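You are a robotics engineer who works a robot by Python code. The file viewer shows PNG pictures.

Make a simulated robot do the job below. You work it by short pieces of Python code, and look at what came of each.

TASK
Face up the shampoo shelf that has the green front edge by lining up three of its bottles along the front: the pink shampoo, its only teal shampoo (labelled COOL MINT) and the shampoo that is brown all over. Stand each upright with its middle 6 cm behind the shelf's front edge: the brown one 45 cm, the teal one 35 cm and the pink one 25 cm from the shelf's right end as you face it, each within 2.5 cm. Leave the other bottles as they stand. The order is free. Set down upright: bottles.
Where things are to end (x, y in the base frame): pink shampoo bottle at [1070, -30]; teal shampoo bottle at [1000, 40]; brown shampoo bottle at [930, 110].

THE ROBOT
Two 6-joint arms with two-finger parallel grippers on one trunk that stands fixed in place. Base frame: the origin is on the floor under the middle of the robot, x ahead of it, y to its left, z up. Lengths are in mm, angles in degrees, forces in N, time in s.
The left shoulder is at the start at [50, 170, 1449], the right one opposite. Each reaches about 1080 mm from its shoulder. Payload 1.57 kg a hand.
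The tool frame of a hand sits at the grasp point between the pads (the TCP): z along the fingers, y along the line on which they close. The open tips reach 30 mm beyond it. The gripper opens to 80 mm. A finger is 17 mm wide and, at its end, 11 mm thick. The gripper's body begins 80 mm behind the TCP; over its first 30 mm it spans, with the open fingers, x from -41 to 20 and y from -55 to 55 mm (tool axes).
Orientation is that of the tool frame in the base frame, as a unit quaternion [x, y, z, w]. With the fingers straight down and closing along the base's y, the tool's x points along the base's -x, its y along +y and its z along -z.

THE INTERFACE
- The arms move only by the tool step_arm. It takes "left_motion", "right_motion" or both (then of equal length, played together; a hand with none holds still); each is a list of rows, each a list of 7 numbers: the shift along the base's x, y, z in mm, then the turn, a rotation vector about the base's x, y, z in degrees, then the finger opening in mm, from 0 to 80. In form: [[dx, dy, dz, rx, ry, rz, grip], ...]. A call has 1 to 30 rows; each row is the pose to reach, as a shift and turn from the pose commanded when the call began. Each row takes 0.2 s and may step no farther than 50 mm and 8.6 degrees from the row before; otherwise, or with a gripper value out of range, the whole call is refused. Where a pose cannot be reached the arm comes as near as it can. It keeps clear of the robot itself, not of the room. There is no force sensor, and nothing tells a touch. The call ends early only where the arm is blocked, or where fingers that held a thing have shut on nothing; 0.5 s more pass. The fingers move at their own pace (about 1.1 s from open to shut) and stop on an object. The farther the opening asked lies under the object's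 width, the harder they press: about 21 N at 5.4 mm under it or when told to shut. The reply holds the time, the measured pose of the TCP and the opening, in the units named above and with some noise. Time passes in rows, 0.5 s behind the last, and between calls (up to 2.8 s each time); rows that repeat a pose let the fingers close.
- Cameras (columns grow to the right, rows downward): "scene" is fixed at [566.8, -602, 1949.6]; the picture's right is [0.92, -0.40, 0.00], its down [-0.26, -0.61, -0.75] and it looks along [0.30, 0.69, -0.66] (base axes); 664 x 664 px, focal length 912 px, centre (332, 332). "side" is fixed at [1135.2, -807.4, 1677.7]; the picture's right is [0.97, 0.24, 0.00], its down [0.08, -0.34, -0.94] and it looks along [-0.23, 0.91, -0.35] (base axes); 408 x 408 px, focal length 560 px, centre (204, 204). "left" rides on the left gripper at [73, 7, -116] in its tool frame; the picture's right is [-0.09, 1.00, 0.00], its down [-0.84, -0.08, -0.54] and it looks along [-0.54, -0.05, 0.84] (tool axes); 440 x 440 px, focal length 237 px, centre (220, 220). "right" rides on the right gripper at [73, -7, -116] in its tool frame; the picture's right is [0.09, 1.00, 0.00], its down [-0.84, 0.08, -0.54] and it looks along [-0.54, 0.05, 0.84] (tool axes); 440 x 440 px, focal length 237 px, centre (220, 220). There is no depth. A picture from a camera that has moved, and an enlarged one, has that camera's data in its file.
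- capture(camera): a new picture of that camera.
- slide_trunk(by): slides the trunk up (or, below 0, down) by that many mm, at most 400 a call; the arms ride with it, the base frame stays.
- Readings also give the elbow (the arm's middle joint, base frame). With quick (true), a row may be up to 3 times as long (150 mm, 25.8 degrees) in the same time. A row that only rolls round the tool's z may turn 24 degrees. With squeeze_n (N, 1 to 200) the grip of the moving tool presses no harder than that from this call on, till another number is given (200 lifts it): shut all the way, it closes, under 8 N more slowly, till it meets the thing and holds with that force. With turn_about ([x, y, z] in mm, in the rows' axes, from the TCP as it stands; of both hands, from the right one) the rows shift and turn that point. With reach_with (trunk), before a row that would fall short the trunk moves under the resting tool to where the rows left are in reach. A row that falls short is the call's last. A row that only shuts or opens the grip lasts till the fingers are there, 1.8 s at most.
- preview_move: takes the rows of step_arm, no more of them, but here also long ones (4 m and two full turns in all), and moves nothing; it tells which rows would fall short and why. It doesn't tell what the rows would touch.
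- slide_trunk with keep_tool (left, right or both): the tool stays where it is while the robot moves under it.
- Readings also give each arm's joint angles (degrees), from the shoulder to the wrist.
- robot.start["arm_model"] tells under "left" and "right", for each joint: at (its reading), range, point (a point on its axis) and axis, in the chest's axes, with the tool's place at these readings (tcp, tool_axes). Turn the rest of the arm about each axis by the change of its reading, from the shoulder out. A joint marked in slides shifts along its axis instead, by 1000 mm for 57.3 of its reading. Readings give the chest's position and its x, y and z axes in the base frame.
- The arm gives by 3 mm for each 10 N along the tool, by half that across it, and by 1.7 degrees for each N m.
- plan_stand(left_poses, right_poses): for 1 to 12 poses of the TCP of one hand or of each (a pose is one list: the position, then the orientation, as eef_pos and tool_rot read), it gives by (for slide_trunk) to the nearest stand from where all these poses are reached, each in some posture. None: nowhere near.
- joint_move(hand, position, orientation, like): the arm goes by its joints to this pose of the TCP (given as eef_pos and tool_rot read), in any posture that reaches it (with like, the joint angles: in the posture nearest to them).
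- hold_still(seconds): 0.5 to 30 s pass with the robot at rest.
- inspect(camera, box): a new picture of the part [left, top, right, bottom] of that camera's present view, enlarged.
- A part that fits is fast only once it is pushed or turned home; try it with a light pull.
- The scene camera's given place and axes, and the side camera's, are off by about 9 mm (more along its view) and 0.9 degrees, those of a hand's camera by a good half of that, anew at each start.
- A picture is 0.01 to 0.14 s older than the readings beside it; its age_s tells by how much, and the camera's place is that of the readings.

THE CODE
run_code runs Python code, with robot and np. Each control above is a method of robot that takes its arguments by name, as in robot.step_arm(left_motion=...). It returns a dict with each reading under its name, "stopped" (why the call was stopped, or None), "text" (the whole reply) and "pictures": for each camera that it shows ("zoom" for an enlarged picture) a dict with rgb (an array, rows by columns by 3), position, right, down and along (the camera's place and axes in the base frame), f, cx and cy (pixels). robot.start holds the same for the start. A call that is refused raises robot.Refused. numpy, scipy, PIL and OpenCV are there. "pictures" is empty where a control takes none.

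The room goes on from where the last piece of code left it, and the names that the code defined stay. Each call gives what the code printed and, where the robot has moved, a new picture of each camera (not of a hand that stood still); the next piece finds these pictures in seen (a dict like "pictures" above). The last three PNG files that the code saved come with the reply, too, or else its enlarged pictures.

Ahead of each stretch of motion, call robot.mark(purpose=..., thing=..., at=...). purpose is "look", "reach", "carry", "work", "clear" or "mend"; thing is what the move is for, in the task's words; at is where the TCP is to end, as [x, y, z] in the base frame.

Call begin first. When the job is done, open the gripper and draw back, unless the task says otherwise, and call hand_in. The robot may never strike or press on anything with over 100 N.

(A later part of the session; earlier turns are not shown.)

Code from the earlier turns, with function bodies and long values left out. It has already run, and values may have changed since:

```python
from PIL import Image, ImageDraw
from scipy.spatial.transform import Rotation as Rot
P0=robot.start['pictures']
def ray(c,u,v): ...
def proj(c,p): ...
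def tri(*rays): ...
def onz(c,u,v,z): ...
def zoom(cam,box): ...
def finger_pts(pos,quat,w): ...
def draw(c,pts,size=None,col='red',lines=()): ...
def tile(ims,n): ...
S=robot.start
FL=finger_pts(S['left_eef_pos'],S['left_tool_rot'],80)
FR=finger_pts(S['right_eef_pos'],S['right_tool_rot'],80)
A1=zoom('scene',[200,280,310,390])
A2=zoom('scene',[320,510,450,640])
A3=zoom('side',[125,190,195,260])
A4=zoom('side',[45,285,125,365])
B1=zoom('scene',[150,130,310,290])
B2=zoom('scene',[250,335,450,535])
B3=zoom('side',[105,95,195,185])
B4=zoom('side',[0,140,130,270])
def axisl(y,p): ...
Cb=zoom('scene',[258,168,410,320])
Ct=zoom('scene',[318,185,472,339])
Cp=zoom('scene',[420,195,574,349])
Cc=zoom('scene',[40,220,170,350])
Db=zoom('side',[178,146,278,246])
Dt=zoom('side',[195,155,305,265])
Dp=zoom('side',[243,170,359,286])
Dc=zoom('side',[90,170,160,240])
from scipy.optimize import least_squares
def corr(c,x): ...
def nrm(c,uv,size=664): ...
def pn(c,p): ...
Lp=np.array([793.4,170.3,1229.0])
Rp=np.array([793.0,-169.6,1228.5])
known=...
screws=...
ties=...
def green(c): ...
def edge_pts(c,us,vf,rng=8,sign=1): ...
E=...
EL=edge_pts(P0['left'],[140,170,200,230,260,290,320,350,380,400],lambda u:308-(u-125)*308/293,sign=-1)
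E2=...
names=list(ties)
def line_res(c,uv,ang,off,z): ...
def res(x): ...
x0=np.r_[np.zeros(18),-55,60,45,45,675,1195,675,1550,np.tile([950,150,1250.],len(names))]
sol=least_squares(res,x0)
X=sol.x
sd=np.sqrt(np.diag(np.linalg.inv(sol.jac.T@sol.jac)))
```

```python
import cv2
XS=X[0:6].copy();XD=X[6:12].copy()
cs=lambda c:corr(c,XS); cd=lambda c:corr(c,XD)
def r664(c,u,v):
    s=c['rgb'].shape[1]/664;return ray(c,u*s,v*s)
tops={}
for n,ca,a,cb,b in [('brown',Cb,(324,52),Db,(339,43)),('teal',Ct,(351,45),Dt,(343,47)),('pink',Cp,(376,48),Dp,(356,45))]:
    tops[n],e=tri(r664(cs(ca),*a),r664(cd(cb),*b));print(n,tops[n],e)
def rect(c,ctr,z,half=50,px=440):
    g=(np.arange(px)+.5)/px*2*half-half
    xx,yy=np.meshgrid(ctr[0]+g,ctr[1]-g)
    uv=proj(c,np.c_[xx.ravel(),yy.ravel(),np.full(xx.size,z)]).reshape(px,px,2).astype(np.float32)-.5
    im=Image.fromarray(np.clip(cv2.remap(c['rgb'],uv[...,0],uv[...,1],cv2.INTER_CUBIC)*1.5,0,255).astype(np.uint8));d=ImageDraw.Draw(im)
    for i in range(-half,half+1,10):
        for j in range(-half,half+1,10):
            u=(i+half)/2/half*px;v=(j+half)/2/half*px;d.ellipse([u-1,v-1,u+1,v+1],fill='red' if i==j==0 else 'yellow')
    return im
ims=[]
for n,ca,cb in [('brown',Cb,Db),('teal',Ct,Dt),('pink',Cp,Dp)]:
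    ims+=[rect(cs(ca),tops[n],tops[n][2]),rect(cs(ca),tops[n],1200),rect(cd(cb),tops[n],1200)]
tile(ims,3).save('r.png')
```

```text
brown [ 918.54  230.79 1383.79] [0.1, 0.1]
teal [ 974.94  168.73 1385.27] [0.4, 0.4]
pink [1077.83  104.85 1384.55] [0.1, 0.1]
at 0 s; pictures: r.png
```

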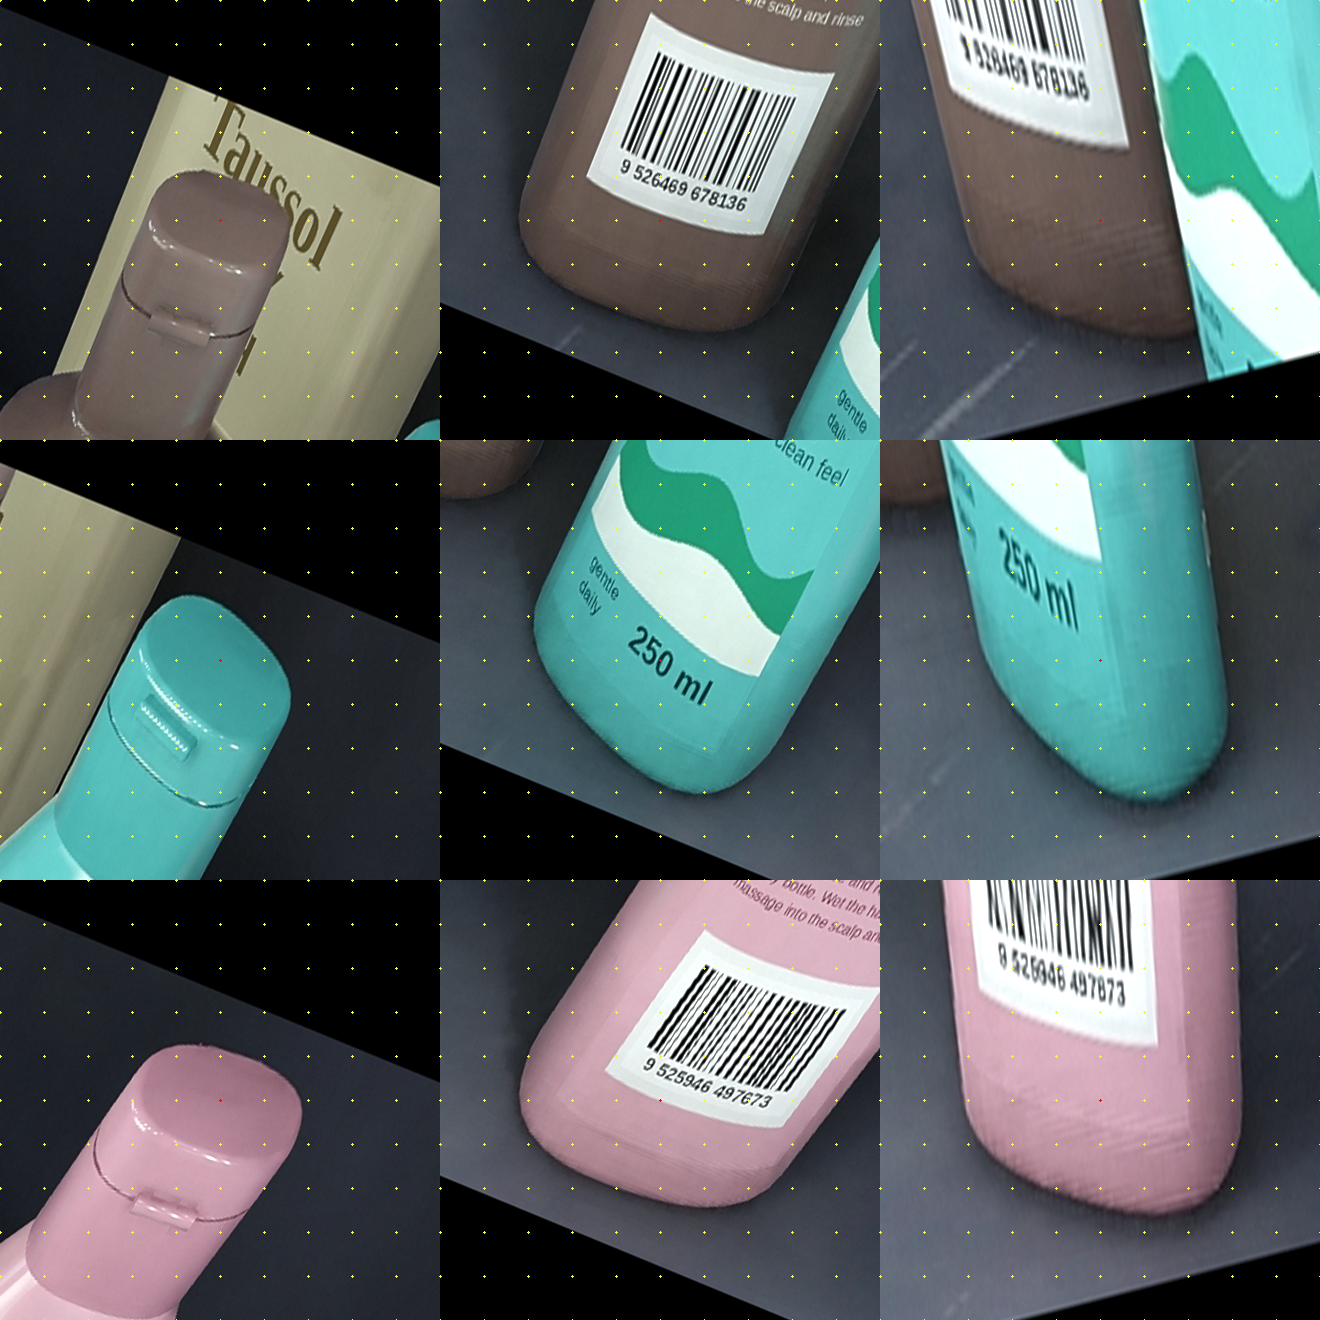

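```python
ZS=1197.
B={'brown':dict(c=np.array([918.5,231.]),yaw=71.3),'teal':dict(c=np.array([974.5,168.7]),yaw=45.),'pink':dict(c=np.array([1078.,104.3]),yaw=72.)}
def sect(c,yaw,a,b,z,n=3,N=60):
    t=np.linspace(0,2*np.pi,N);u=a*np.sign(np.cos(t))*abs(np.cos(t))**(2/n);v=b*np.sign(np.sin(t))*abs(np.sin(t))**(2/n)
    y=np.radians(yaw);return np.c_[c[0]+u*np.sin(y)+v*np.cos(y),c[1]-u*np.cos(y)+v*np.sin(y),np.full(N,z)]
prof={'brown':[(5,31,19),(100,31,19),(142,31,19),(186,16.5,12)],'teal':[(5,31,19),(100,27.5,17.5),(135,31,19),(187,20,13)]};prof['pink']=prof['teal']
def blines(n,c=None,yaw=None,dz=0):
    return [sect(B[n]['c'] if c is None else c,B[n]['yaw'] if yaw is None else yaw,a,b,ZS+h+dz) for h,a,b in prof[n]]
tile([draw(cs(Ct),[],664,lines=blines('teal')+blines('brown')),draw(cs(Cp),[],664,lines=blines('pink')),draw(cd(Dt),[],664,lines=blines('teal')+blines('brown')),draw(cd(Dp),[],664,lines=blines('pink'))],2).save('m.png')
def ori(yaw,pitch=0):
    a=np.radians(yaw);p=np.radians(pitch)
    z=np.array([np.cos(a)*np.cos(p),np.sin(a)*np.cos(p),-np.sin(p)]);y=np.array([np.sin(a),-np.cos(a),0]);return Rot.from_matrix(np.c_[np.cross(y,z),y,z])
for n,p,yaw,pit in [('pink',[1078,104,1297],45,0),('pink',[1078,104,1297],45,15),('pink',[1078,104,1297],50,10),('pink',[1078,104,1297],42,15),('pinkG',[1072,-28,1297],18,15),('teal',[974,169,1297],50,15),('brown',[918,231,1297],71,15)]:
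    R=ori(yaw,pit);w=np.array(p)-220*R.as_matrix()[:,2]
    r=robot.plan_stand(right_poses=[list(p)+list(R.as_quat())])
    print(n,yaw,pit,w,np.hypot(w[0]-50,w[1]+170),r['text'])
print('purple bottle',onz(cd(P0['side']),398,382,ZS),'white one',onz(cd(P0['side']),410,407,ZS))
```

```text
pink 45 0 [ 922.44  -51.56 1297.  ] 880.4389059973729 by: None
pink 45 15 [ 927.74  -46.26 1353.94] 886.4160976153179 by: None
pink 50 10 [ 938.74  -61.97 1335.2 ] 895.2768855025804 by: None
pink 42 15 [ 920.08  -38.19 1353.94] 880.0060260828295 by: None
pinkG 18 15 [ 869.9   -93.67 1353.94] 823.4426276029295 by: None
teal 50 15 [ 837.41    6.21 1353.94] 806.8816403795624 by: None
brown 71 15 [ 848.82   30.07 1353.94] 823.4900403367997 by: None
purple bottle [1234.31 -161.83 1197.  ] white one [1245.67 -208.31 1197.  ]
at 0 s; pictures: scene, side, m.png
```

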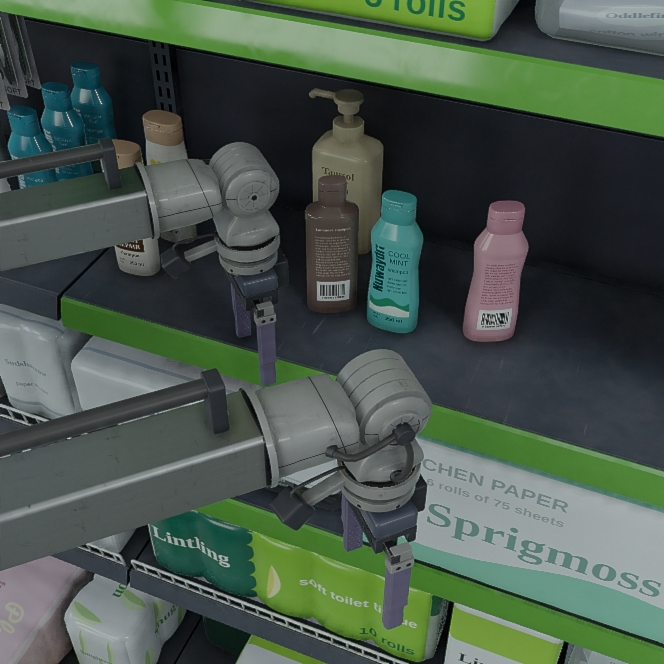

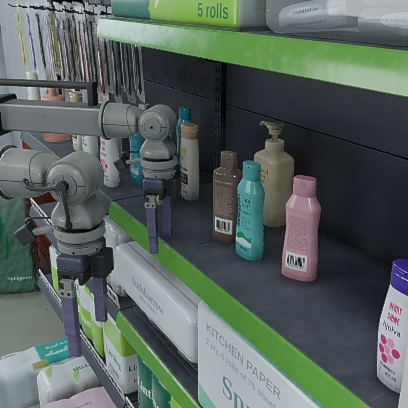

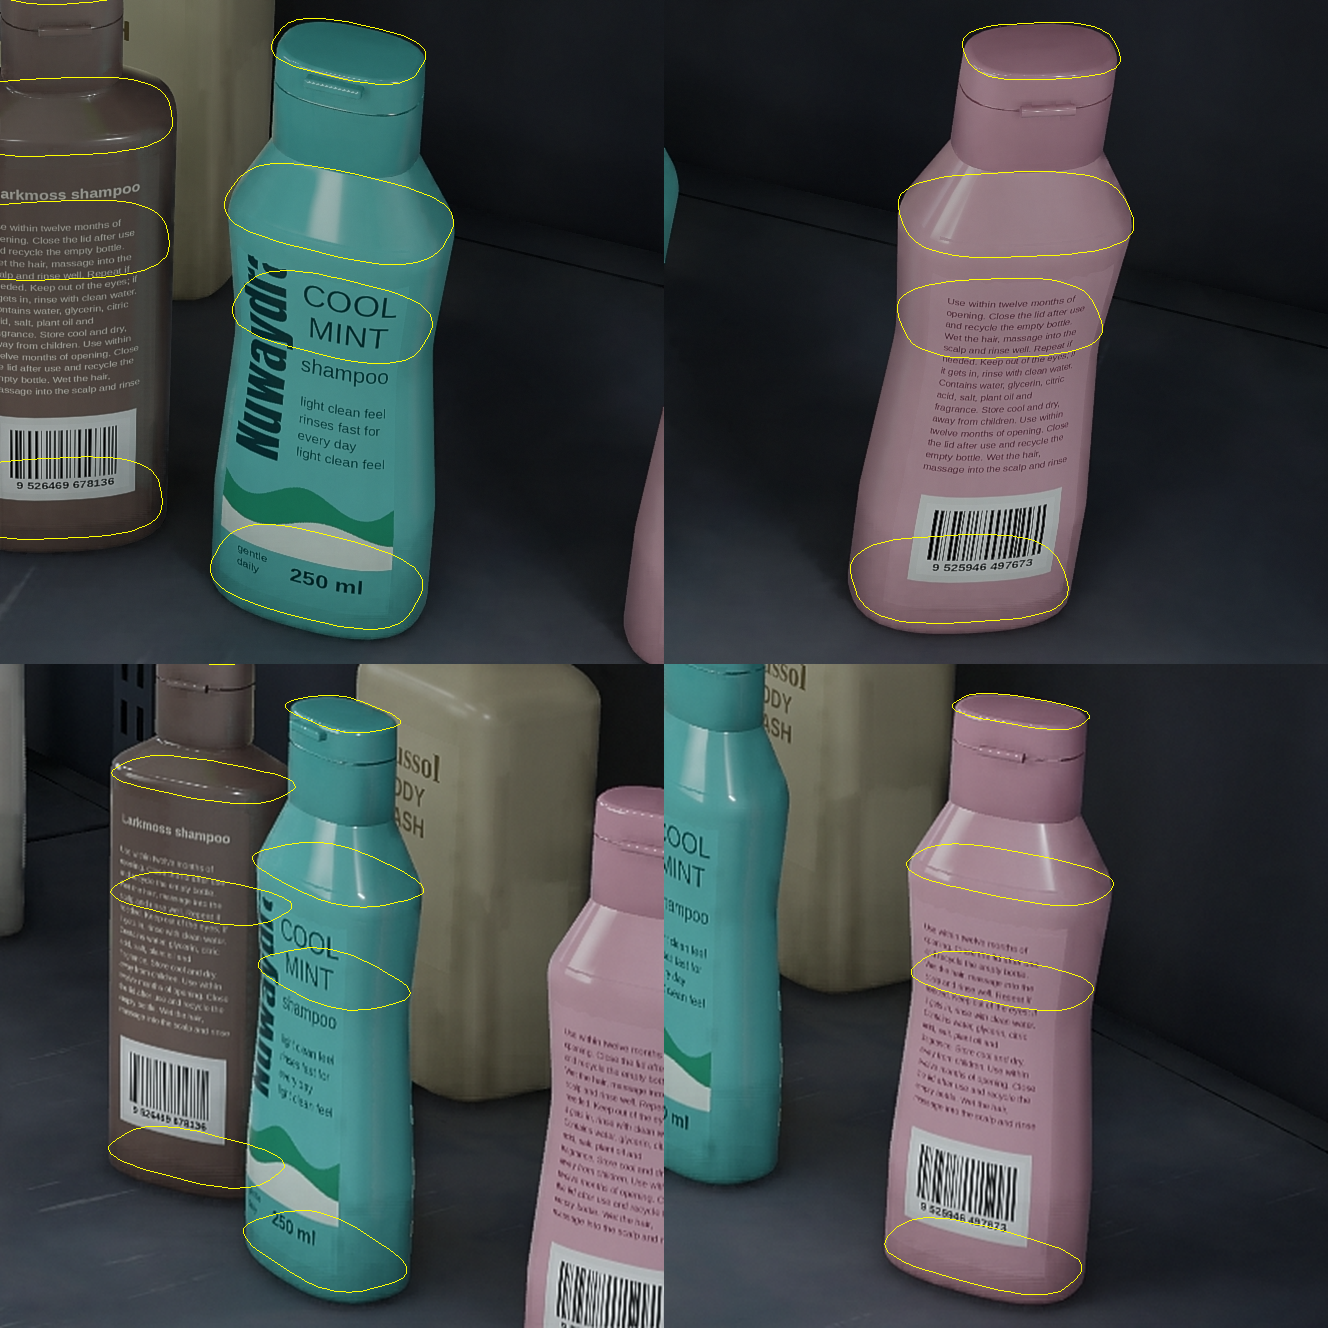

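```python
AM=robot.start['arm_model']
def fk(hand,q,cz=1448.5):
    m=AM[hand];p=np.array(m['tcp'],float);R=np.array(m['tool_axes'],float).T
    for i in range(6,-1,-1):
        dq=q[i]-m['at'][i];a=np.array(m['axis'][i],float);o=np.array(m['point'][i],float)
        if m['slides'][i]:p=p+a*dq*1000/57.3
        else:
            Q=Rot.from_rotvec(a*np.radians(dq)).as_matrix();p=o+Q@(p-o);R=Q@R
    CA=np.array(S['chest axes']).T
    return CA@p+[1.1,-0.1,cz],Rot.from_matrix(CA@R)
for q in ([-3,0,11,11,90,-40,90],[-3,0,11,11,90,-40,-90]):
    p,R=fk('right',q);print(p,'\n',R.as_matrix())
def row(p0,R0,p,R,g):
    return [*(np.array(p)-p0),*np.degrees((R*R0.inv()).as_rotvec()),g]
pR0=np.array(S['right_eef_pos']);RR0=Rot.from_quat(S['right_tool_rot'])
pL0=np.array(S['left_eef_pos']);RL0=Rot.from_quat(S['left_tool_rot'])
for p,R in [([700,-170,1229],RR0),([700,-170,1100],RR0),([950,-20,1449],ori(45)),([950,-20,1400],ori(45)),([950,-20,1297],ori(45)),([1078,104,1449],ori(45))]:
    print(p,robot.plan_stand(right_poses=[list(p)+list(R.as_quat())])['text'])
    print('   ',robot.preview_move(right_motion=[row(pR0,RR0,p,R,80)])['text'])
for dz in (10,15,-10,-30,-50,-80):
    print(dz,robot.preview_move(left_motion=[[-100,0,dz,0,0,0,80]])['text'])
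```

```text
[ 993.46   20.99 1449.21] 
 [[ 0.    0.68  0.73]
 [ 0.   -0.73  0.68]
 [ 1.   -0.   -0.  ]]
[ 993.57   20.86 1449.13] 
 [[-0.   -0.68  0.73]
 [-0.    0.73  0.68]
 [-1.    0.   -0.  ]]
[700, -170, 1229] by: 0.0
    every row is in reach
[700, -170, 1100] by: None
    right hand would fall short: row 1 (row 1: the arm can't take that pose from this posture; short by 157.0 mm and 0.0 degrees; no clear posture reaches the last pose from here; with reach_with the robot looks for a place from which the rows are in reach)
[950, -20, 1449] by: 0.0
    right hand would fall short: row 1 (row 1: the arm can't take that pose from this posture; short by 309.0 mm and 148.0 degrees; another posture of the arm reaches the last pose; with reach_with the robot looks for a place from which the rows are in reach)
[950, -20, 1400] by: None
    right hand would fall short: row 1 (row 1: the arm can't take that pose from this posture; short by 276.0 mm and 147.0 degrees; no clear posture reaches the last pose from here; with reach_with the robot looks for a place from which the rows are in reach)
[950, -20, 1297] by: None
    right hand would fall short: row 1 (row 1: the arm can't take that pose from this posture; short by 220.0 mm and 143.0 degrees; the last pose is in reach with the trunk moved by -150.0 mm; with reach_with the robot looks for a place from which the rows are in reach)
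[1078, 104, 1449] by: None
    right hand would fall short: row 1 (row 1: the arm can't take that pose from this posture; short by 451.0 mm and 148.0 degrees; no clear posture reaches the last pose from here; with reach_with the robot looks for a place from which the rows are in reach)
10 left hand would fall short: row 1 (row 1: the arm can't take that pose from this posture; short by 88.0 mm and 0.0 degrees; no clear posture reaches the last pose from here; with reach_with the robot looks for a place from which the rows are in reach)
15 left hand would fall short: row 1 (row 1: the arm can't take that pose from this posture; short by 90.0 mm and 0.0 degrees; no clear posture reaches the last pose from here; with reach_with the robot looks for a place from which the rows are in reach)
-10 left hand would fall short: row 1 (row 1: the arm can't take that pose from this posture; short by 78.0 mm and 0.0 degrees; no clear posture reaches the last pose from here; with reach_with the robot looks for a place from which the rows are in reach)
-30 left hand would fall short: row 1 (row 1: the arm can't take that pose from this posture; short by 100.0 mm and 0.0 degrees; no clear posture reaches the last pose from here; with reach_with the robot looks for a place from which the rows are in reach)
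-50 left hand would fall short: row 1 (row 1: the arm can't take that pose from this posture; short by 109.0 mm and 0.0 degrees; the last pose is in reach with the trunk moved by -50.0 mm; with reach_with the robot looks for a place from which the rows are in reach)
-80 left hand would fall short: row 1 (row 1: the arm can't take that pose from this posture; short by 127.0 mm and 0.0 degrees; no clear posture reaches the last pose from here; with reach_with the robot looks for a place from which the rows are in reach)
at 0 s; pictures: scene, side
```

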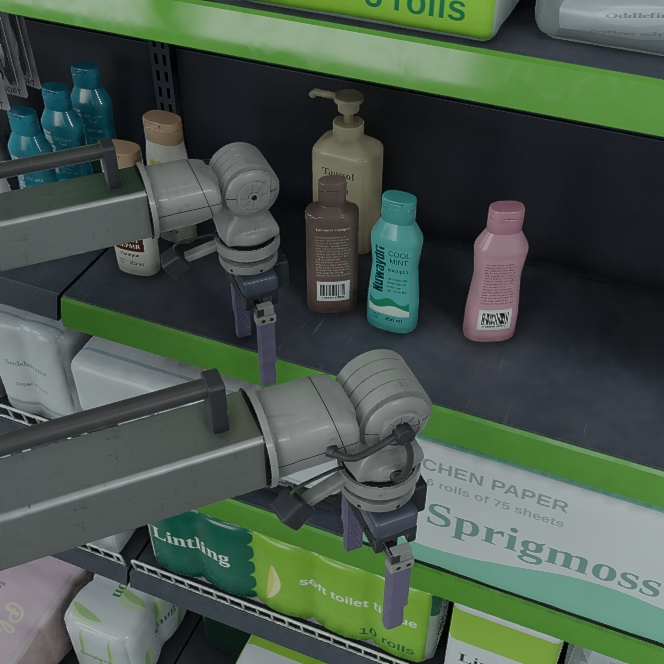

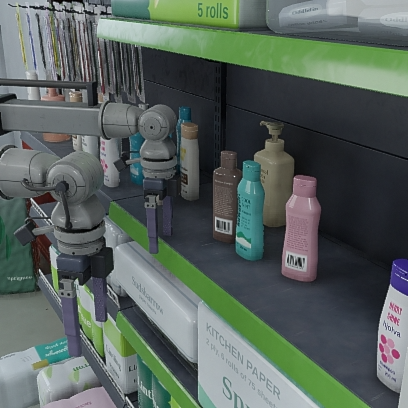

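```python
print(robot.preview_move(right_motion=[[5*i+5,-1.*i,1,0,0,0,80] for i in range(30)])['text'])
print(robot.preview_move(left_motion=[[-12*i-12,0,0,0,0,0,80] for i in range(30)])['text'])
print(robot.preview_move(left_motion=[[-5*i-5,0,i+1,0,0,0,80] for i in range(15)])['text'])
print(robot.preview_move(left_motion=[[-5*i-5,0,-i-1,0,0,0,80] for i in range(15)])['text'])
for yaw in (45,42,40,37,35,30,25,20):
    p=[1078,104,1449.3];R=ori(yaw);w=np.array(p)-220*R.as_matrix()[:,2]
    print(yaw,round(np.hypot(w[0]-50,w[1]+170)),robot.plan_stand(right_poses=[list(p)+list(R.as_quat())])['text'],round(np.hypot(w[0]-50,w[1]-170)),robot.plan_stand(left_poses=[list(p)+list(R.as_quat())])['text'])
```

```text
right hand would fall short: row 27, 28, 29, 30 (row 27: joint 2, 3 at its end (1 is at the shoulder); short by 6.0 mm and 0.0 degrees; no clear posture reaches the last pose from here; with reach_with the robot looks for a place from which the rows are in reach)
left hand would fall short: row 29, 30 (row 29: joint 2, 3 at its end (1 is at the shoulder); short by 13.0 mm and 0.0 degrees; no clear posture reaches the last pose from here; with reach_with the robot looks for a place from which the rows are in reach)
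left hand would fall short: row 3, 4, 5, 6, 7, 8, 9, 10, 11, 12, 13, 14, 15 (row 3: the arm can't take that pose from this posture; short by 5.0 mm and 0.0 degrees; no clear posture reaches the last pose from here; with reach_with the robot looks for a place from which the rows are in reach)
left hand would fall short: row 3, 4, 5, 6, 7, 8, 9, 10, 11, 12, 13, 14, 15 (row 3: the arm can't take that pose from this posture; short by 5.0 mm and 0.0 degrees; no clear posture reaches the last pose from here; with reach_with the robot looks for a place from which the rows are in reach)
45 880 by: None 900 by: None
42 874 by: None 890 by: None
40 870 by: None 884 by: None
37 864 by: None 875 by: None
35 861 by: None 869 by: None
30 853 by: None 856 by: None
25 848 by: None 844 by: None
20 845 by: None 833 by: None
at 0 s; pictures: scene, side
```

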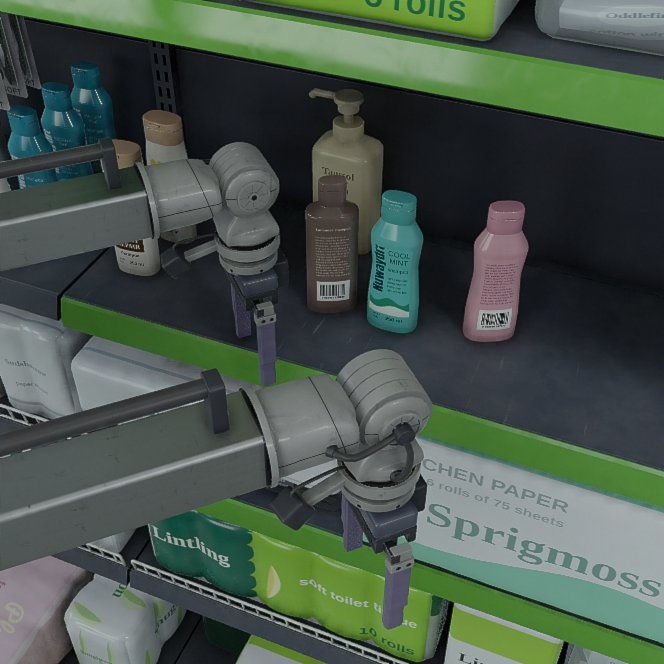

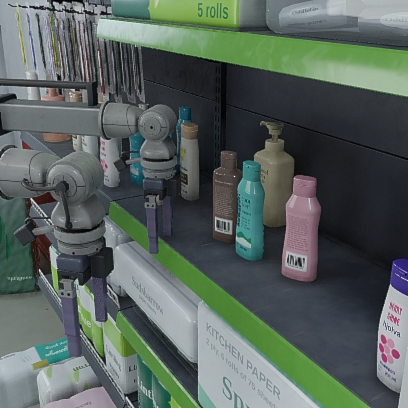

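```python
def ik(hand,p,R,q0,cz):
    def mk(x):return [x[0],0,x[1],x[1],x[2],x[3],x[4]]
    def f(x):
        pp,RR=fk(hand,mk(x),cz+x[5]);return np.r_[pp-p,np.degrees((RR*R.inv()).as_rotvec())*4]
    s=least_squares(f,[q0[0],(q0[2]+q0[3])/2,q0[4],q0[5],q0[6],0]);return np.array(mk(s.x)),s.x[5]
def dirv(yaw):return np.array([np.cos(np.radians(yaw)),np.sin(np.radians(yaw))])
def ease(N,a=0.25):
    t=(np.arange(N)+.5)/N;v=np.clip(np.minimum(t,1-t)/a,0,1);return np.cumsum(v)/v.sum()
def chk(rows):
    r=np.array([[0]*7]+list(rows),float);Rs=Rot.from_rotvec(np.radians(r[:,3:6]))
    return len(rows),np.linalg.norm(np.diff(r[:,:3],axis=0),axis=1).max().round(1),np.degrees((Rs[1:]*Rs[:-1].inv()).magnitude()).max().round(1)
PIT=10
qR0=np.array(AM['right']['at']);qL0=np.array(AM['left']['at'])
pR0,RR0=fk('right',qR0);pL0,RL0=fk('left',qL0)
pre=np.r_[B['pink']['c']-100*dirv(40),1411]
q1,dz=ik('right',pre,ori(40,PIT),[-3,0,11,11,70,-40,100],1448.5);print(q1,dz)
N=26
rowsR=[];rowsL=[]
for s in ease(N,.22):
    p,R=fk('right',qR0+(q1-qR0)*s);rowsR.append(row(pR0,RR0,p,R,80))
    back=260*s; th=np.degrees(np.arcsin(80*np.tanh(back/80)/250))
    q=qL0.copy();q[2]-=back/2*.0573;q[3]-=back/2*.0573;q[5]+=th
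    pl,Rl=fk('left',q);rowsL.append(row(pL0,RL0,pl,Rl,80))
    tl=finger_pts(pl,Rl.as_quat(),80);tr=finger_pts(p,R.as_quat(),80)
    print('R',p.round(),'tip n',((tr[:,0]+tr[:,1])/2**.5).max().round(),'z',tr[:,2].min().round(),' L tip n',((tl[:,0]+tl[:,1])/2**.5).max().round(),'z',tl[:,2].min().round(1))
pR1,RR1=p,R;pL1=pl
print(chk(rowsR),chk(rowsL))
print(robot.preview_move(left_motion=rowsL,right_motion=rowsR)['text'])
ext=[row(pR0,RR0,pR1+np.r_[dirv(40)*d,0],RR1,80) for d in (40,80,92,98)]
print(robot.preview_move(right_motion=rowsR+ext)['text'])
print(ik('right',pR1+np.r_[dirv(40)*92,0],RR1,q1,1448.5))
```

```text
[ -5.15   0.    11.14  11.14  72.86 -36.08 104.  ] -0.03322696460587613
R [ 793. -169. 1229.] tip n 484.0 z 1199.0  L tip n 722.0 z 1199.1
R [ 797. -164. 1229.] tip n 491.0 z 1198.0  L tip n 722.0 z 1199.1
R [ 802. -157. 1230.] tip n 502.0 z 1197.0  L tip n 722.0 z 1199.0
R [ 810. -146. 1230.] tip n 517.0 z 1195.0  L tip n 722.0 z 1199.2
R [ 819. -133. 1232.] tip n 537.0 z 1194.0  L tip n 722.0 z 1199.7
R [ 831. -117. 1236.] tip n 559.0 z 1194.0  L tip n 720.0 z 1200.7
R [ 843. -100. 1240.] tip n 582.0 z 1196.0  L tip n 718.0 z 1202.0
R [ 854.  -84. 1246.] tip n 603.0 z 1199.0  L tip n 714.0 z 1203.3
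R [ 866.  -69. 1253.] tip n 623.0 z 1203.0  L tip n 709.0 z 1204.5
R [ 877.  -54. 1262.] tip n 642.0 z 1209.0  L tip n 704.0 z 1205.6
R [ 888.  -40. 1271.] tip n 659.0 z 1216.0  L tip n 697.0 z 1206.6
R [ 899.  -27. 1281.] tip n 675.0 z 1225.0  L tip n 690.0 z 1207.3
R [ 909.  -15. 1291.] tip n 690.0 z 1234.0  L tip n 683.0 z 1207.9
R [ 919.   -4. 1303.] tip n 704.0 z 1246.0  L tip n 675.0 z 1208.3
R [ 929.    6. 1314.] tip n 716.0 z 1259.0  L tip n 666.0 z 1208.7
R [ 939.   14. 1327.] tip n 726.0 z 1273.0  L tip n 658.0 z 1208.9
R [ 949.   22. 1339.] tip n 735.0 z 1288.0  L tip n 649.0 z 1209.1
R [ 958.   28. 1351.] tip n 742.0 z 1304.0  L tip n 641.0 z 1209.2
R [ 967.   33. 1364.] tip n 748.0 z 1322.0  L tip n 632.0 z 1209.3
R [ 976.   36. 1376.] tip n 753.0 z 1339.0  L tip n 623.0 z 1209.4
R [ 984.   39. 1387.] tip n 757.0 z 1357.0  L tip n 614.0 z 1209.5
R [ 990.   40. 1396.] tip n 759.0 z 1372.0  L tip n 607.0 z 1209.5
R [ 995.   40. 1403.] tip n 765.0 z 1383.0  L tip n 602.0 z 1209.5
R [ 999.   40. 1407.] tip n 769.0 z 1391.0  L tip n 598.0 z 1209.5
R [1001.   40. 1410.] tip n 771.0 z 1396.0  L tip n 595.0 z 1209.5
R [1001.   40. 1411.] tip n 772.0 z 1397.0  L tip n 595.0 z 1209.5
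(26, np.float64(20.9), np.float64(8.4)) (26, np.float64(12.6), np.float64(2.4))
every row is in reach
every row is in reach
(array([ -8.63,   0.  ,  13.35,  13.35,  71.29, -32.77, 105.89]), np.float64(-0.0015112028122068876))
at 0 s; pictures: scene, side
```

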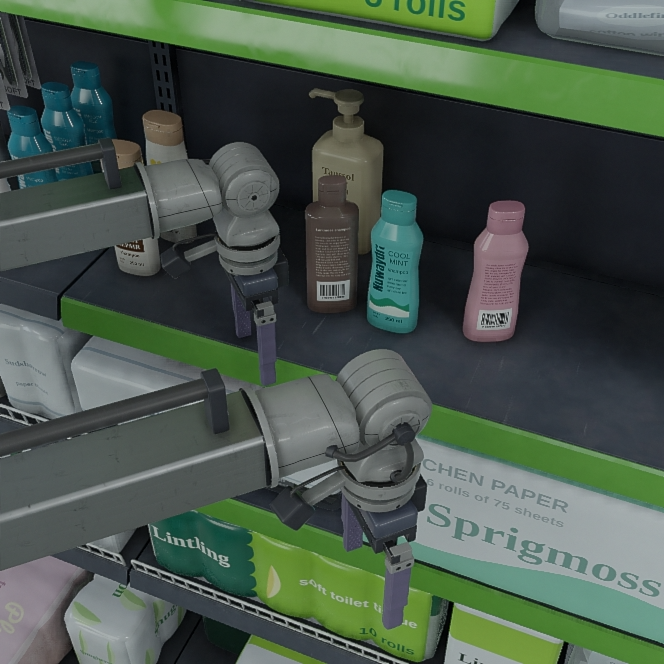

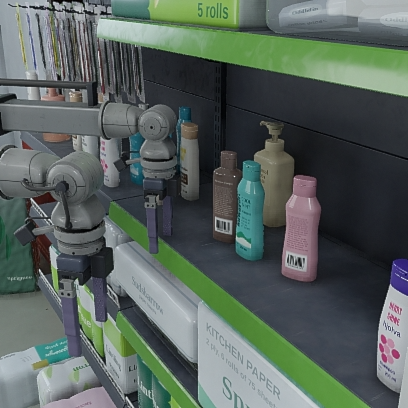

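```python
rowsL=[]
for s in np.r_[ease(16,.25),np.ones(N-16)]:
    back=270*s; th=np.degrees(np.arcsin(90*np.tanh(back/90)/250))
    q=qL0.copy();q[2]-=back/2*.0573;q[3]-=back/2*.0573;q[5]+=th
    pL1,RL1=fk('left',q);rowsL.append(row(pL0,RL0,pL1,RL1,80))
def L(rows):return [[float(v) for v in r] for r in rows]
robot.mark(purpose='reach',thing='pink shampoo bottle',at=[float(v) for v in pR1.round()])
r=robot.step_arm(left_motion=L(rowsL),right_motion=L(rowsR));print(r['text']);print(pR1,RR1.as_quat(),pL1)
```

```text
clock: 6.6
left_eef_pos: [601.3, 168.8, 1242.3]
left_tool_rot: [0.0, 0.984, 0.002, 0.181]
left_gripper_width: 80.0
left_joint angles: [-0.2, 0.0, 0.7, 3.4, -0.3, -69.2, 0.2]
left_elbow: [424.3, 169.6, 1447.4]
right_eef_pos: [1000.9, 41.0, 1409.7]
right_tool_rot: [0.72, 0.262, 0.604, -0.22]
right_gripper_width: 79.9
right_joint angles: [-5.1, 0.0, 10.2, 12.0, 73.0, -36.2, 103.8]
right_elbow: [735.1, -110.9, 1448.7]
left joints allow a turn about the tool's z of: [170.0, -170.0]
right joints allow a turn about the tool's z of: [60.0, -270.0]
trunk travel left (down, up): [-954.0, 16.0]
chest position: [0.7, 0.1, 1448.5]
chest axes: [[1.0, 0.0, -0.0006], [0.0, 1.0, -0.0001], [0.0006, 0.0001, 1.0]]
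[1001.4    40.02 1411.03] [ 0.72  0.26  0.6  -0.22] [ 601.11  169.9  1243.79]
at 7 s; pictures: scene, right, left, side
```

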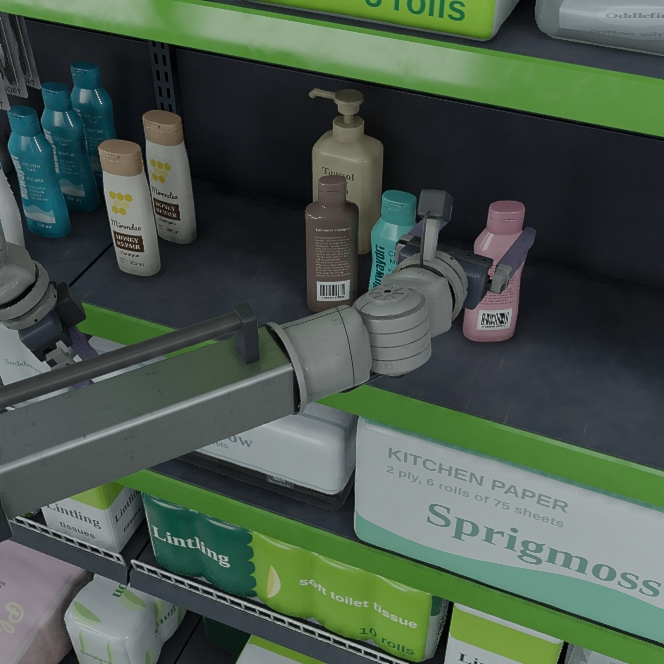

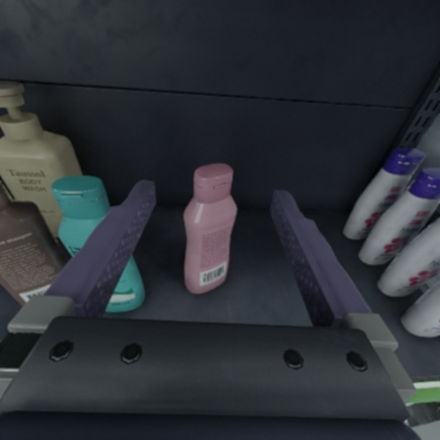

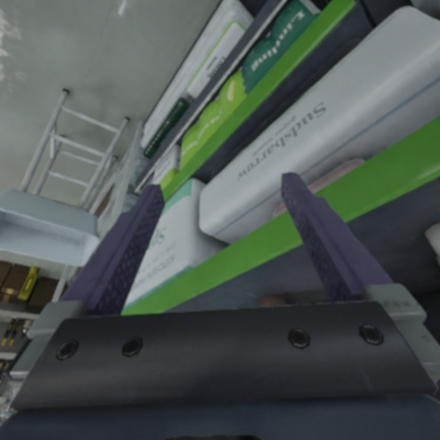

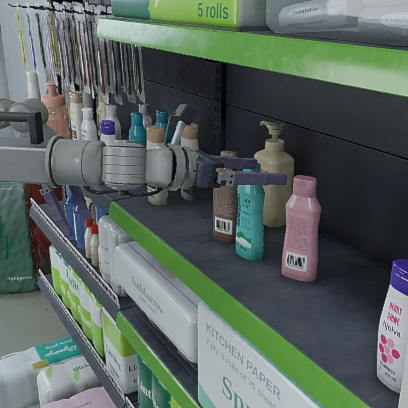

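```python
H1=seen['right'];HL1=seen['left']
tn=lambda t,n,z:np.array([(t+n)/2**.5,(n-t)/2**.5,z])
edge=[tn(t,684,1194) for t in np.linspace(160,1030,30)]
FR=finger_pts(r['right_eef_pos'],r['right_tool_rot'],80)
draw(H1,FR,1100,lines=blines('pink')+blines('teal')+blines('brown')+[edge[18:]]).save('h.png')
a=zoom('scene',[380,180,560,360]);b=zoom('side',[170,110,330,270])
tile([draw(cs(a),FR,664),draw(cd(b),FR,664)],2).save('f.png')
draw(HL1,finger_pts(r['left_eef_pos'],r['left_tool_rot'],80),880,lines=[edge[3:]]).save('hl.png')
```

```text
at 7 s; pictures: h.png, f.png, hl.png
```

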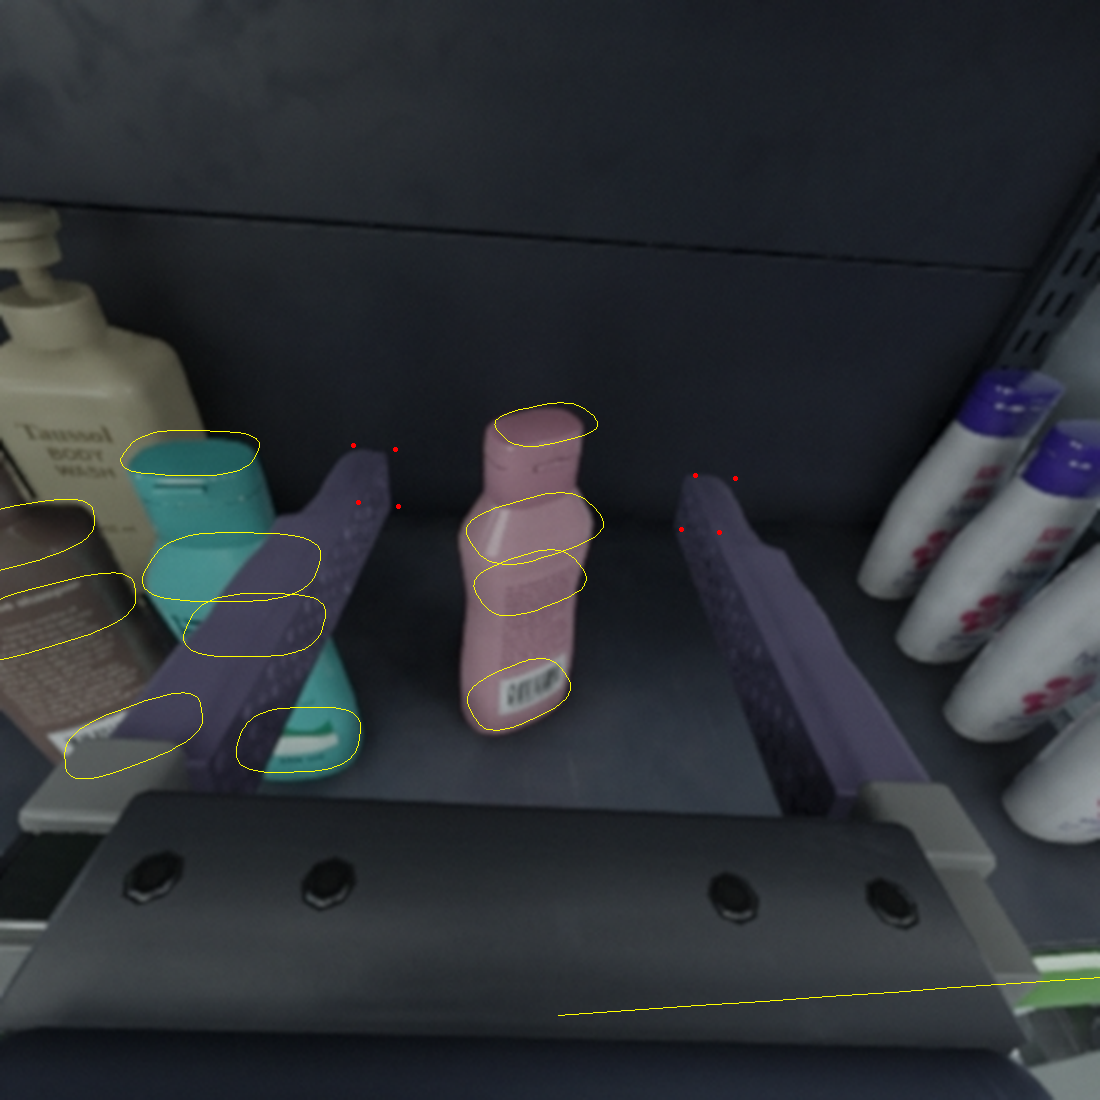

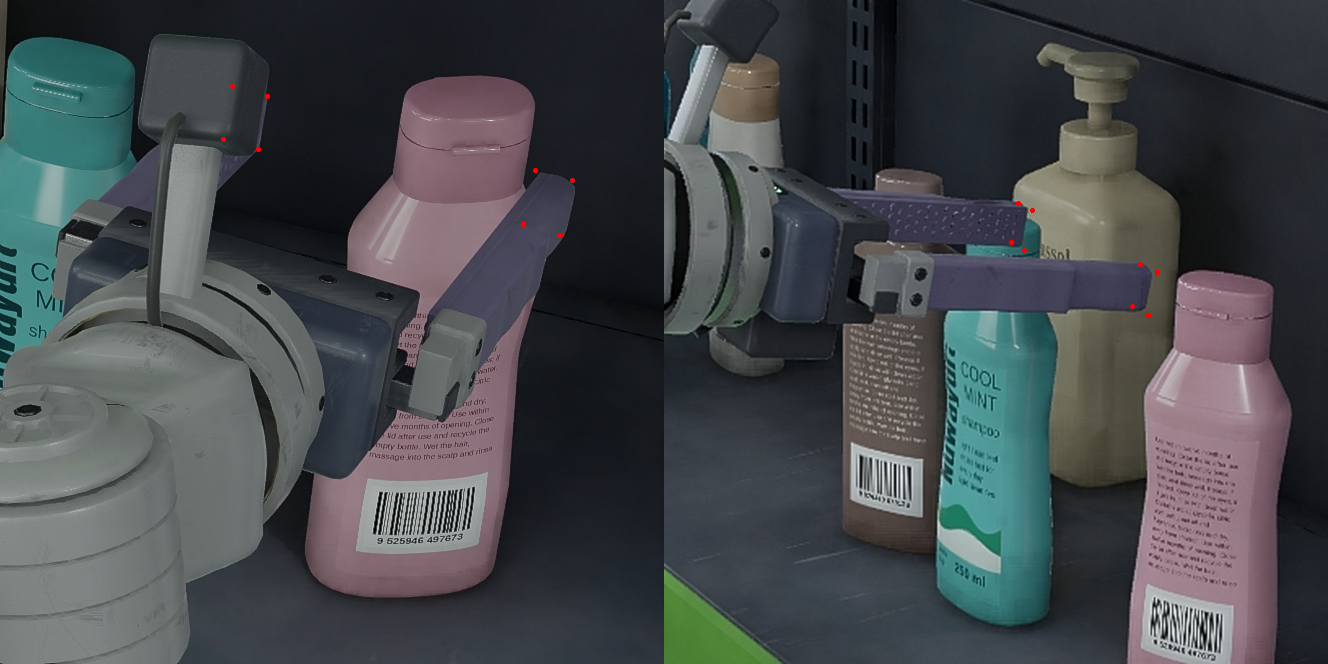

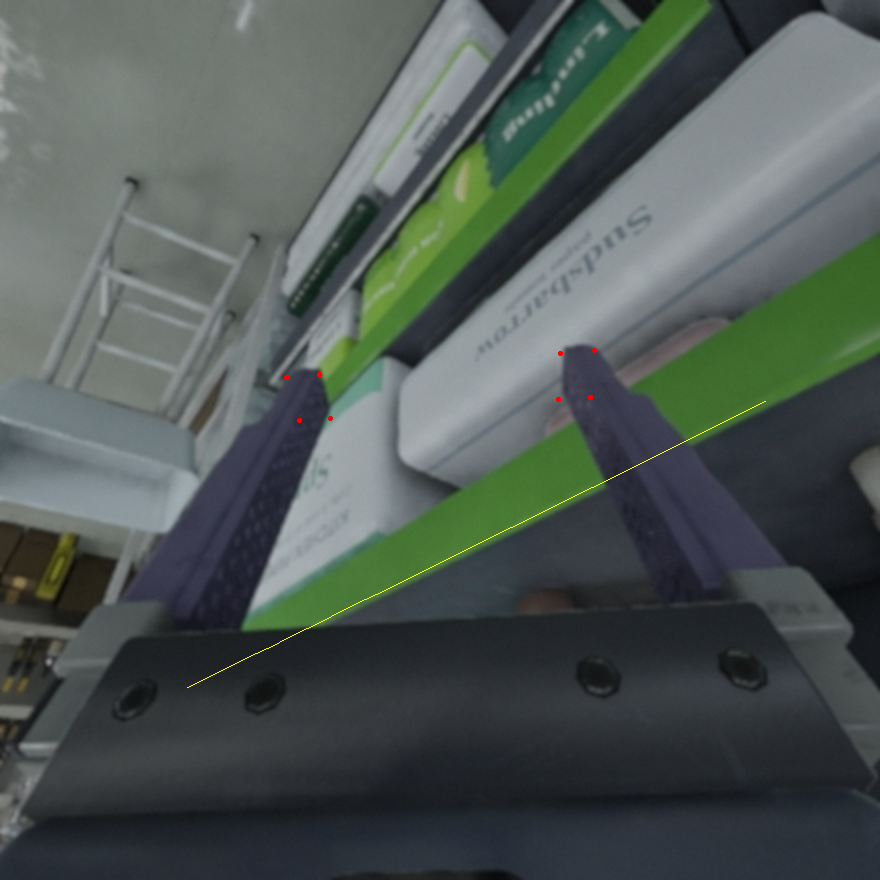

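```python
robot.mark(purpose='reach',thing='pink shampoo bottle',at=[1001.,40.,1297.])
r=robot.slide_trunk(by=-114);print(r['text'])
H2=robot.capture(camera='right')['pictures']['right']
FR=finger_pts(r['right_eef_pos'],r['right_tool_rot'],80)
draw(H2,FR,1100,lines=blines('pink')+blines('teal')).save('h.png')
```

```text
clock: 8.4
left_eef_pos: [601.1, 171.5, 1129.0]
left_tool_rot: [0.0, 0.983, 0.001, 0.183]
left_gripper_width: 80.0
left_joint angles: [0.0, 0.0, 0.7, 3.4, 0.0, -68.9, 0.0]
left_elbow: [420.7, 170.3, 1333.6]
right_eef_pos: [1002.7, 40.2, 1295.5]
right_tool_rot: [0.72, 0.262, 0.604, -0.22]
right_gripper_width: 79.9
right_joint angles: [-5.1, 0.0, 10.2, 12.1, 73.1, -36.1, 103.8]
right_elbow: [735.8, -107.3, 1337.7]
trunk travel left (down, up): [-840.0, 130.0]
chest position: [1.3, -0.6, 1334.9]
chest axes: [[1.0, 0.0, -0.0006], [0.0, 1.0, -0.0001], [0.0006, 0.0001, 1.0]]
at 8 s; pictures: scene, right, left, side, h.png
```

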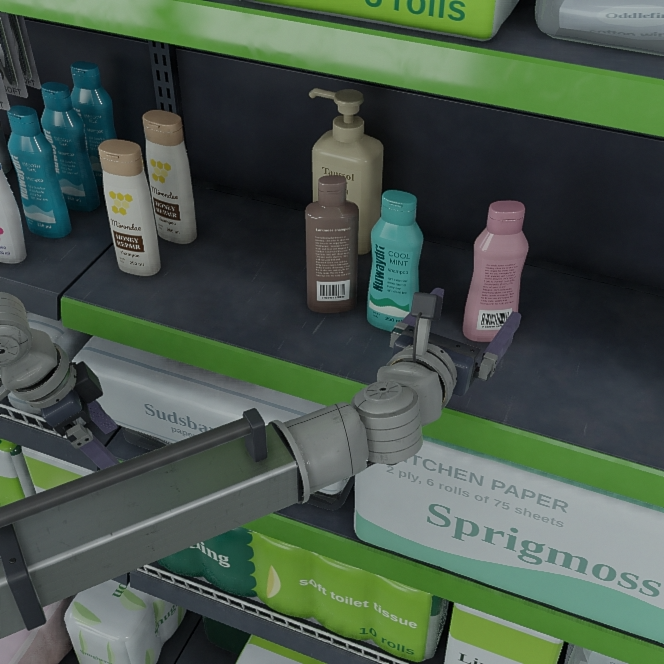

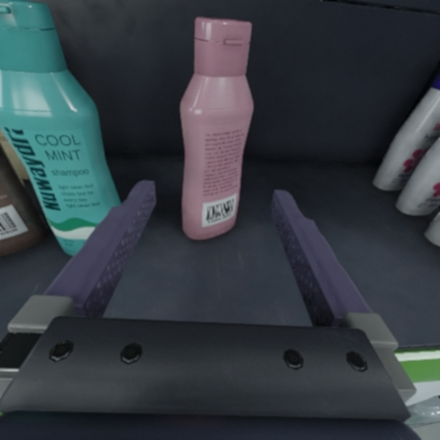

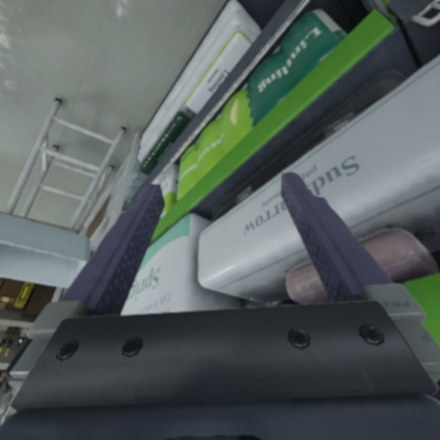

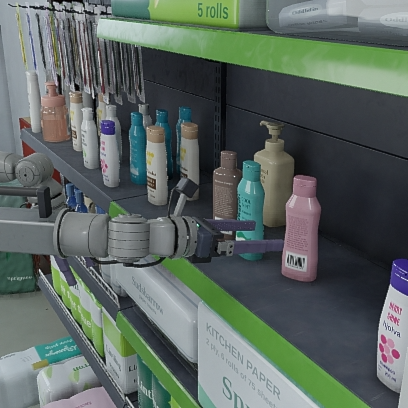

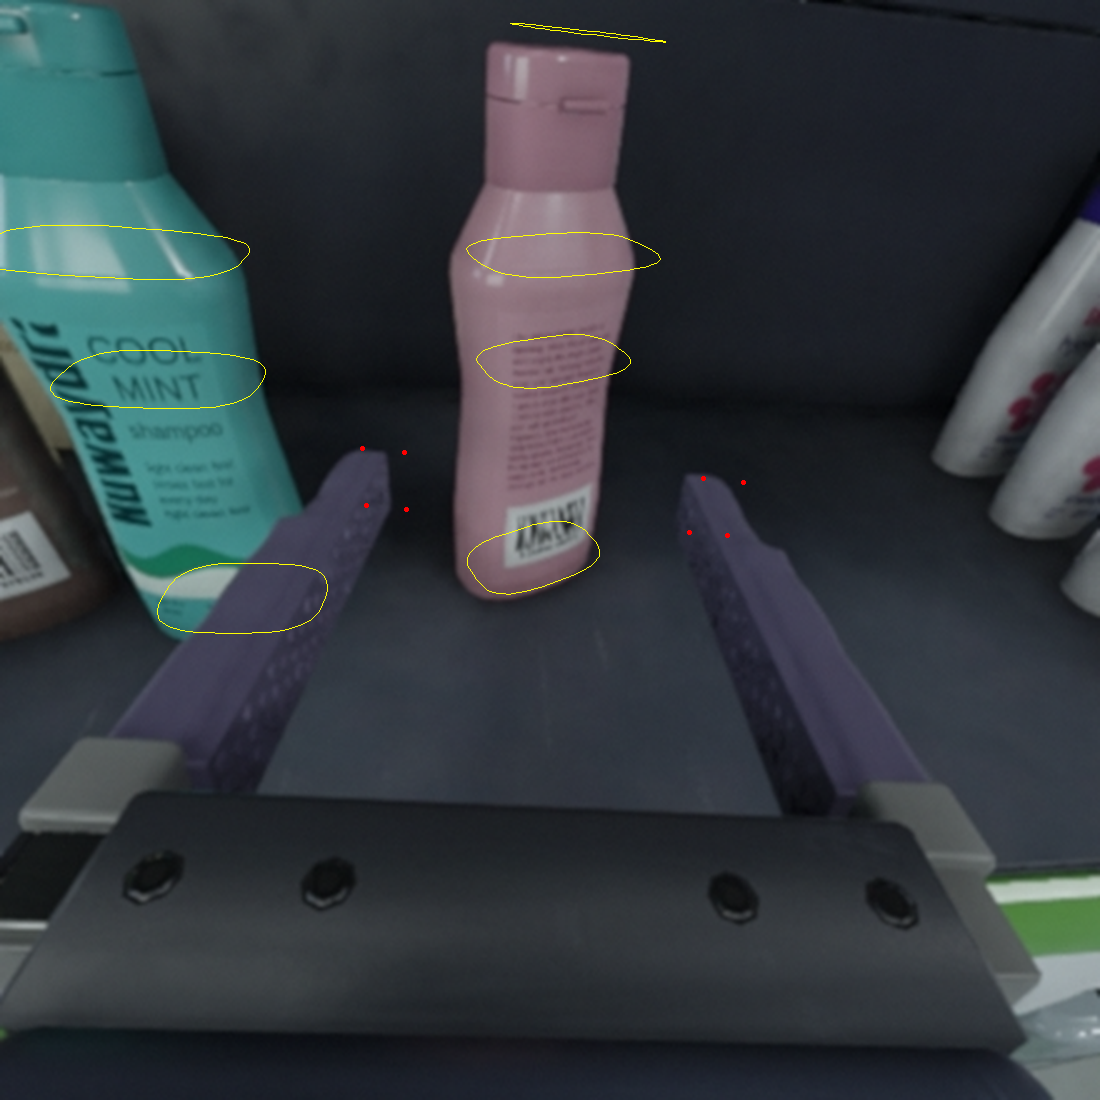

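```python
B['pink']['c']=np.array([1076.9,105.9])
ZG=pR1[2]-114; WZ=ZG+220*np.sin(np.radians(PIT))
cur=dict(p=np.r_[pR1[:2],ZG],R=RR1,s=np.array([*pR1[:2],40,PIT]))
def pose(s):return np.array([s[0],s[1],WZ-220*np.sin(np.radians(s[3]))]),ori(s[2],s[3])
def mkrows(states,grips):
    return L([row(cur['p'],cur['R'],*pose(s),g) for s,g in zip(states,grips)])
def go(states,grips,purpose,thing,**kw):
    rows=mkrows(states,grips);pv=robot.preview_move(right_motion=rows)['text'];print(chk(rows),pv)
    assert 'every row is in reach' in pv
    p,R=pose(states[-1]);robot.mark(purpose=purpose,thing=thing,at=[float(v) for v in p.round()])
    r=robot.step_arm(right_motion=rows,**kw)
    cur.update(p=p,R=R,s=np.array(states[-1],float))
    print('stopped',r['stopped'],'cmd',p,'at',r['right_eef_pos'],'rot err',np.degrees((Rot.from_quat(r['right_tool_rot'])*R.inv()).as_rotvec()),'w',r['right_gripper_width'],r['right_joint angles'],r['chest position'])
    return r
g=np.array([*(B['pink']['c']-8*dirv(40)),40,PIT])
st=[cur['s']+(g-cur['s'])*s for s in ease(7,.4)]
r=go(st+[g],[80]*7+[0],'reach','pink shampoo bottle')
a=zoom('scene',[380,180,560,360]);b=zoom('side',[200,150,340,290])
tile([draw(cs(a),[],664,lines=blines('pink')),draw(cd(b),[],664,lines=blines('pink'))],2).save('f.png')
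```

```text
(8, np.float64(21.9), np.float64(0.0)) every row is in reach
stopped None cmd [1070.77  100.76 1297.03] at [1070.5, 101.5, 1295.9] rot err [ 0.12 -0.02  0.11] w 54.3 [-8.7, 0.0, 12.9, 13.6, 71.5, -32.7, 105.7] [1.4, -0.7, 1334.9]
at 12 s; pictures: scene, right, side, f.png
```

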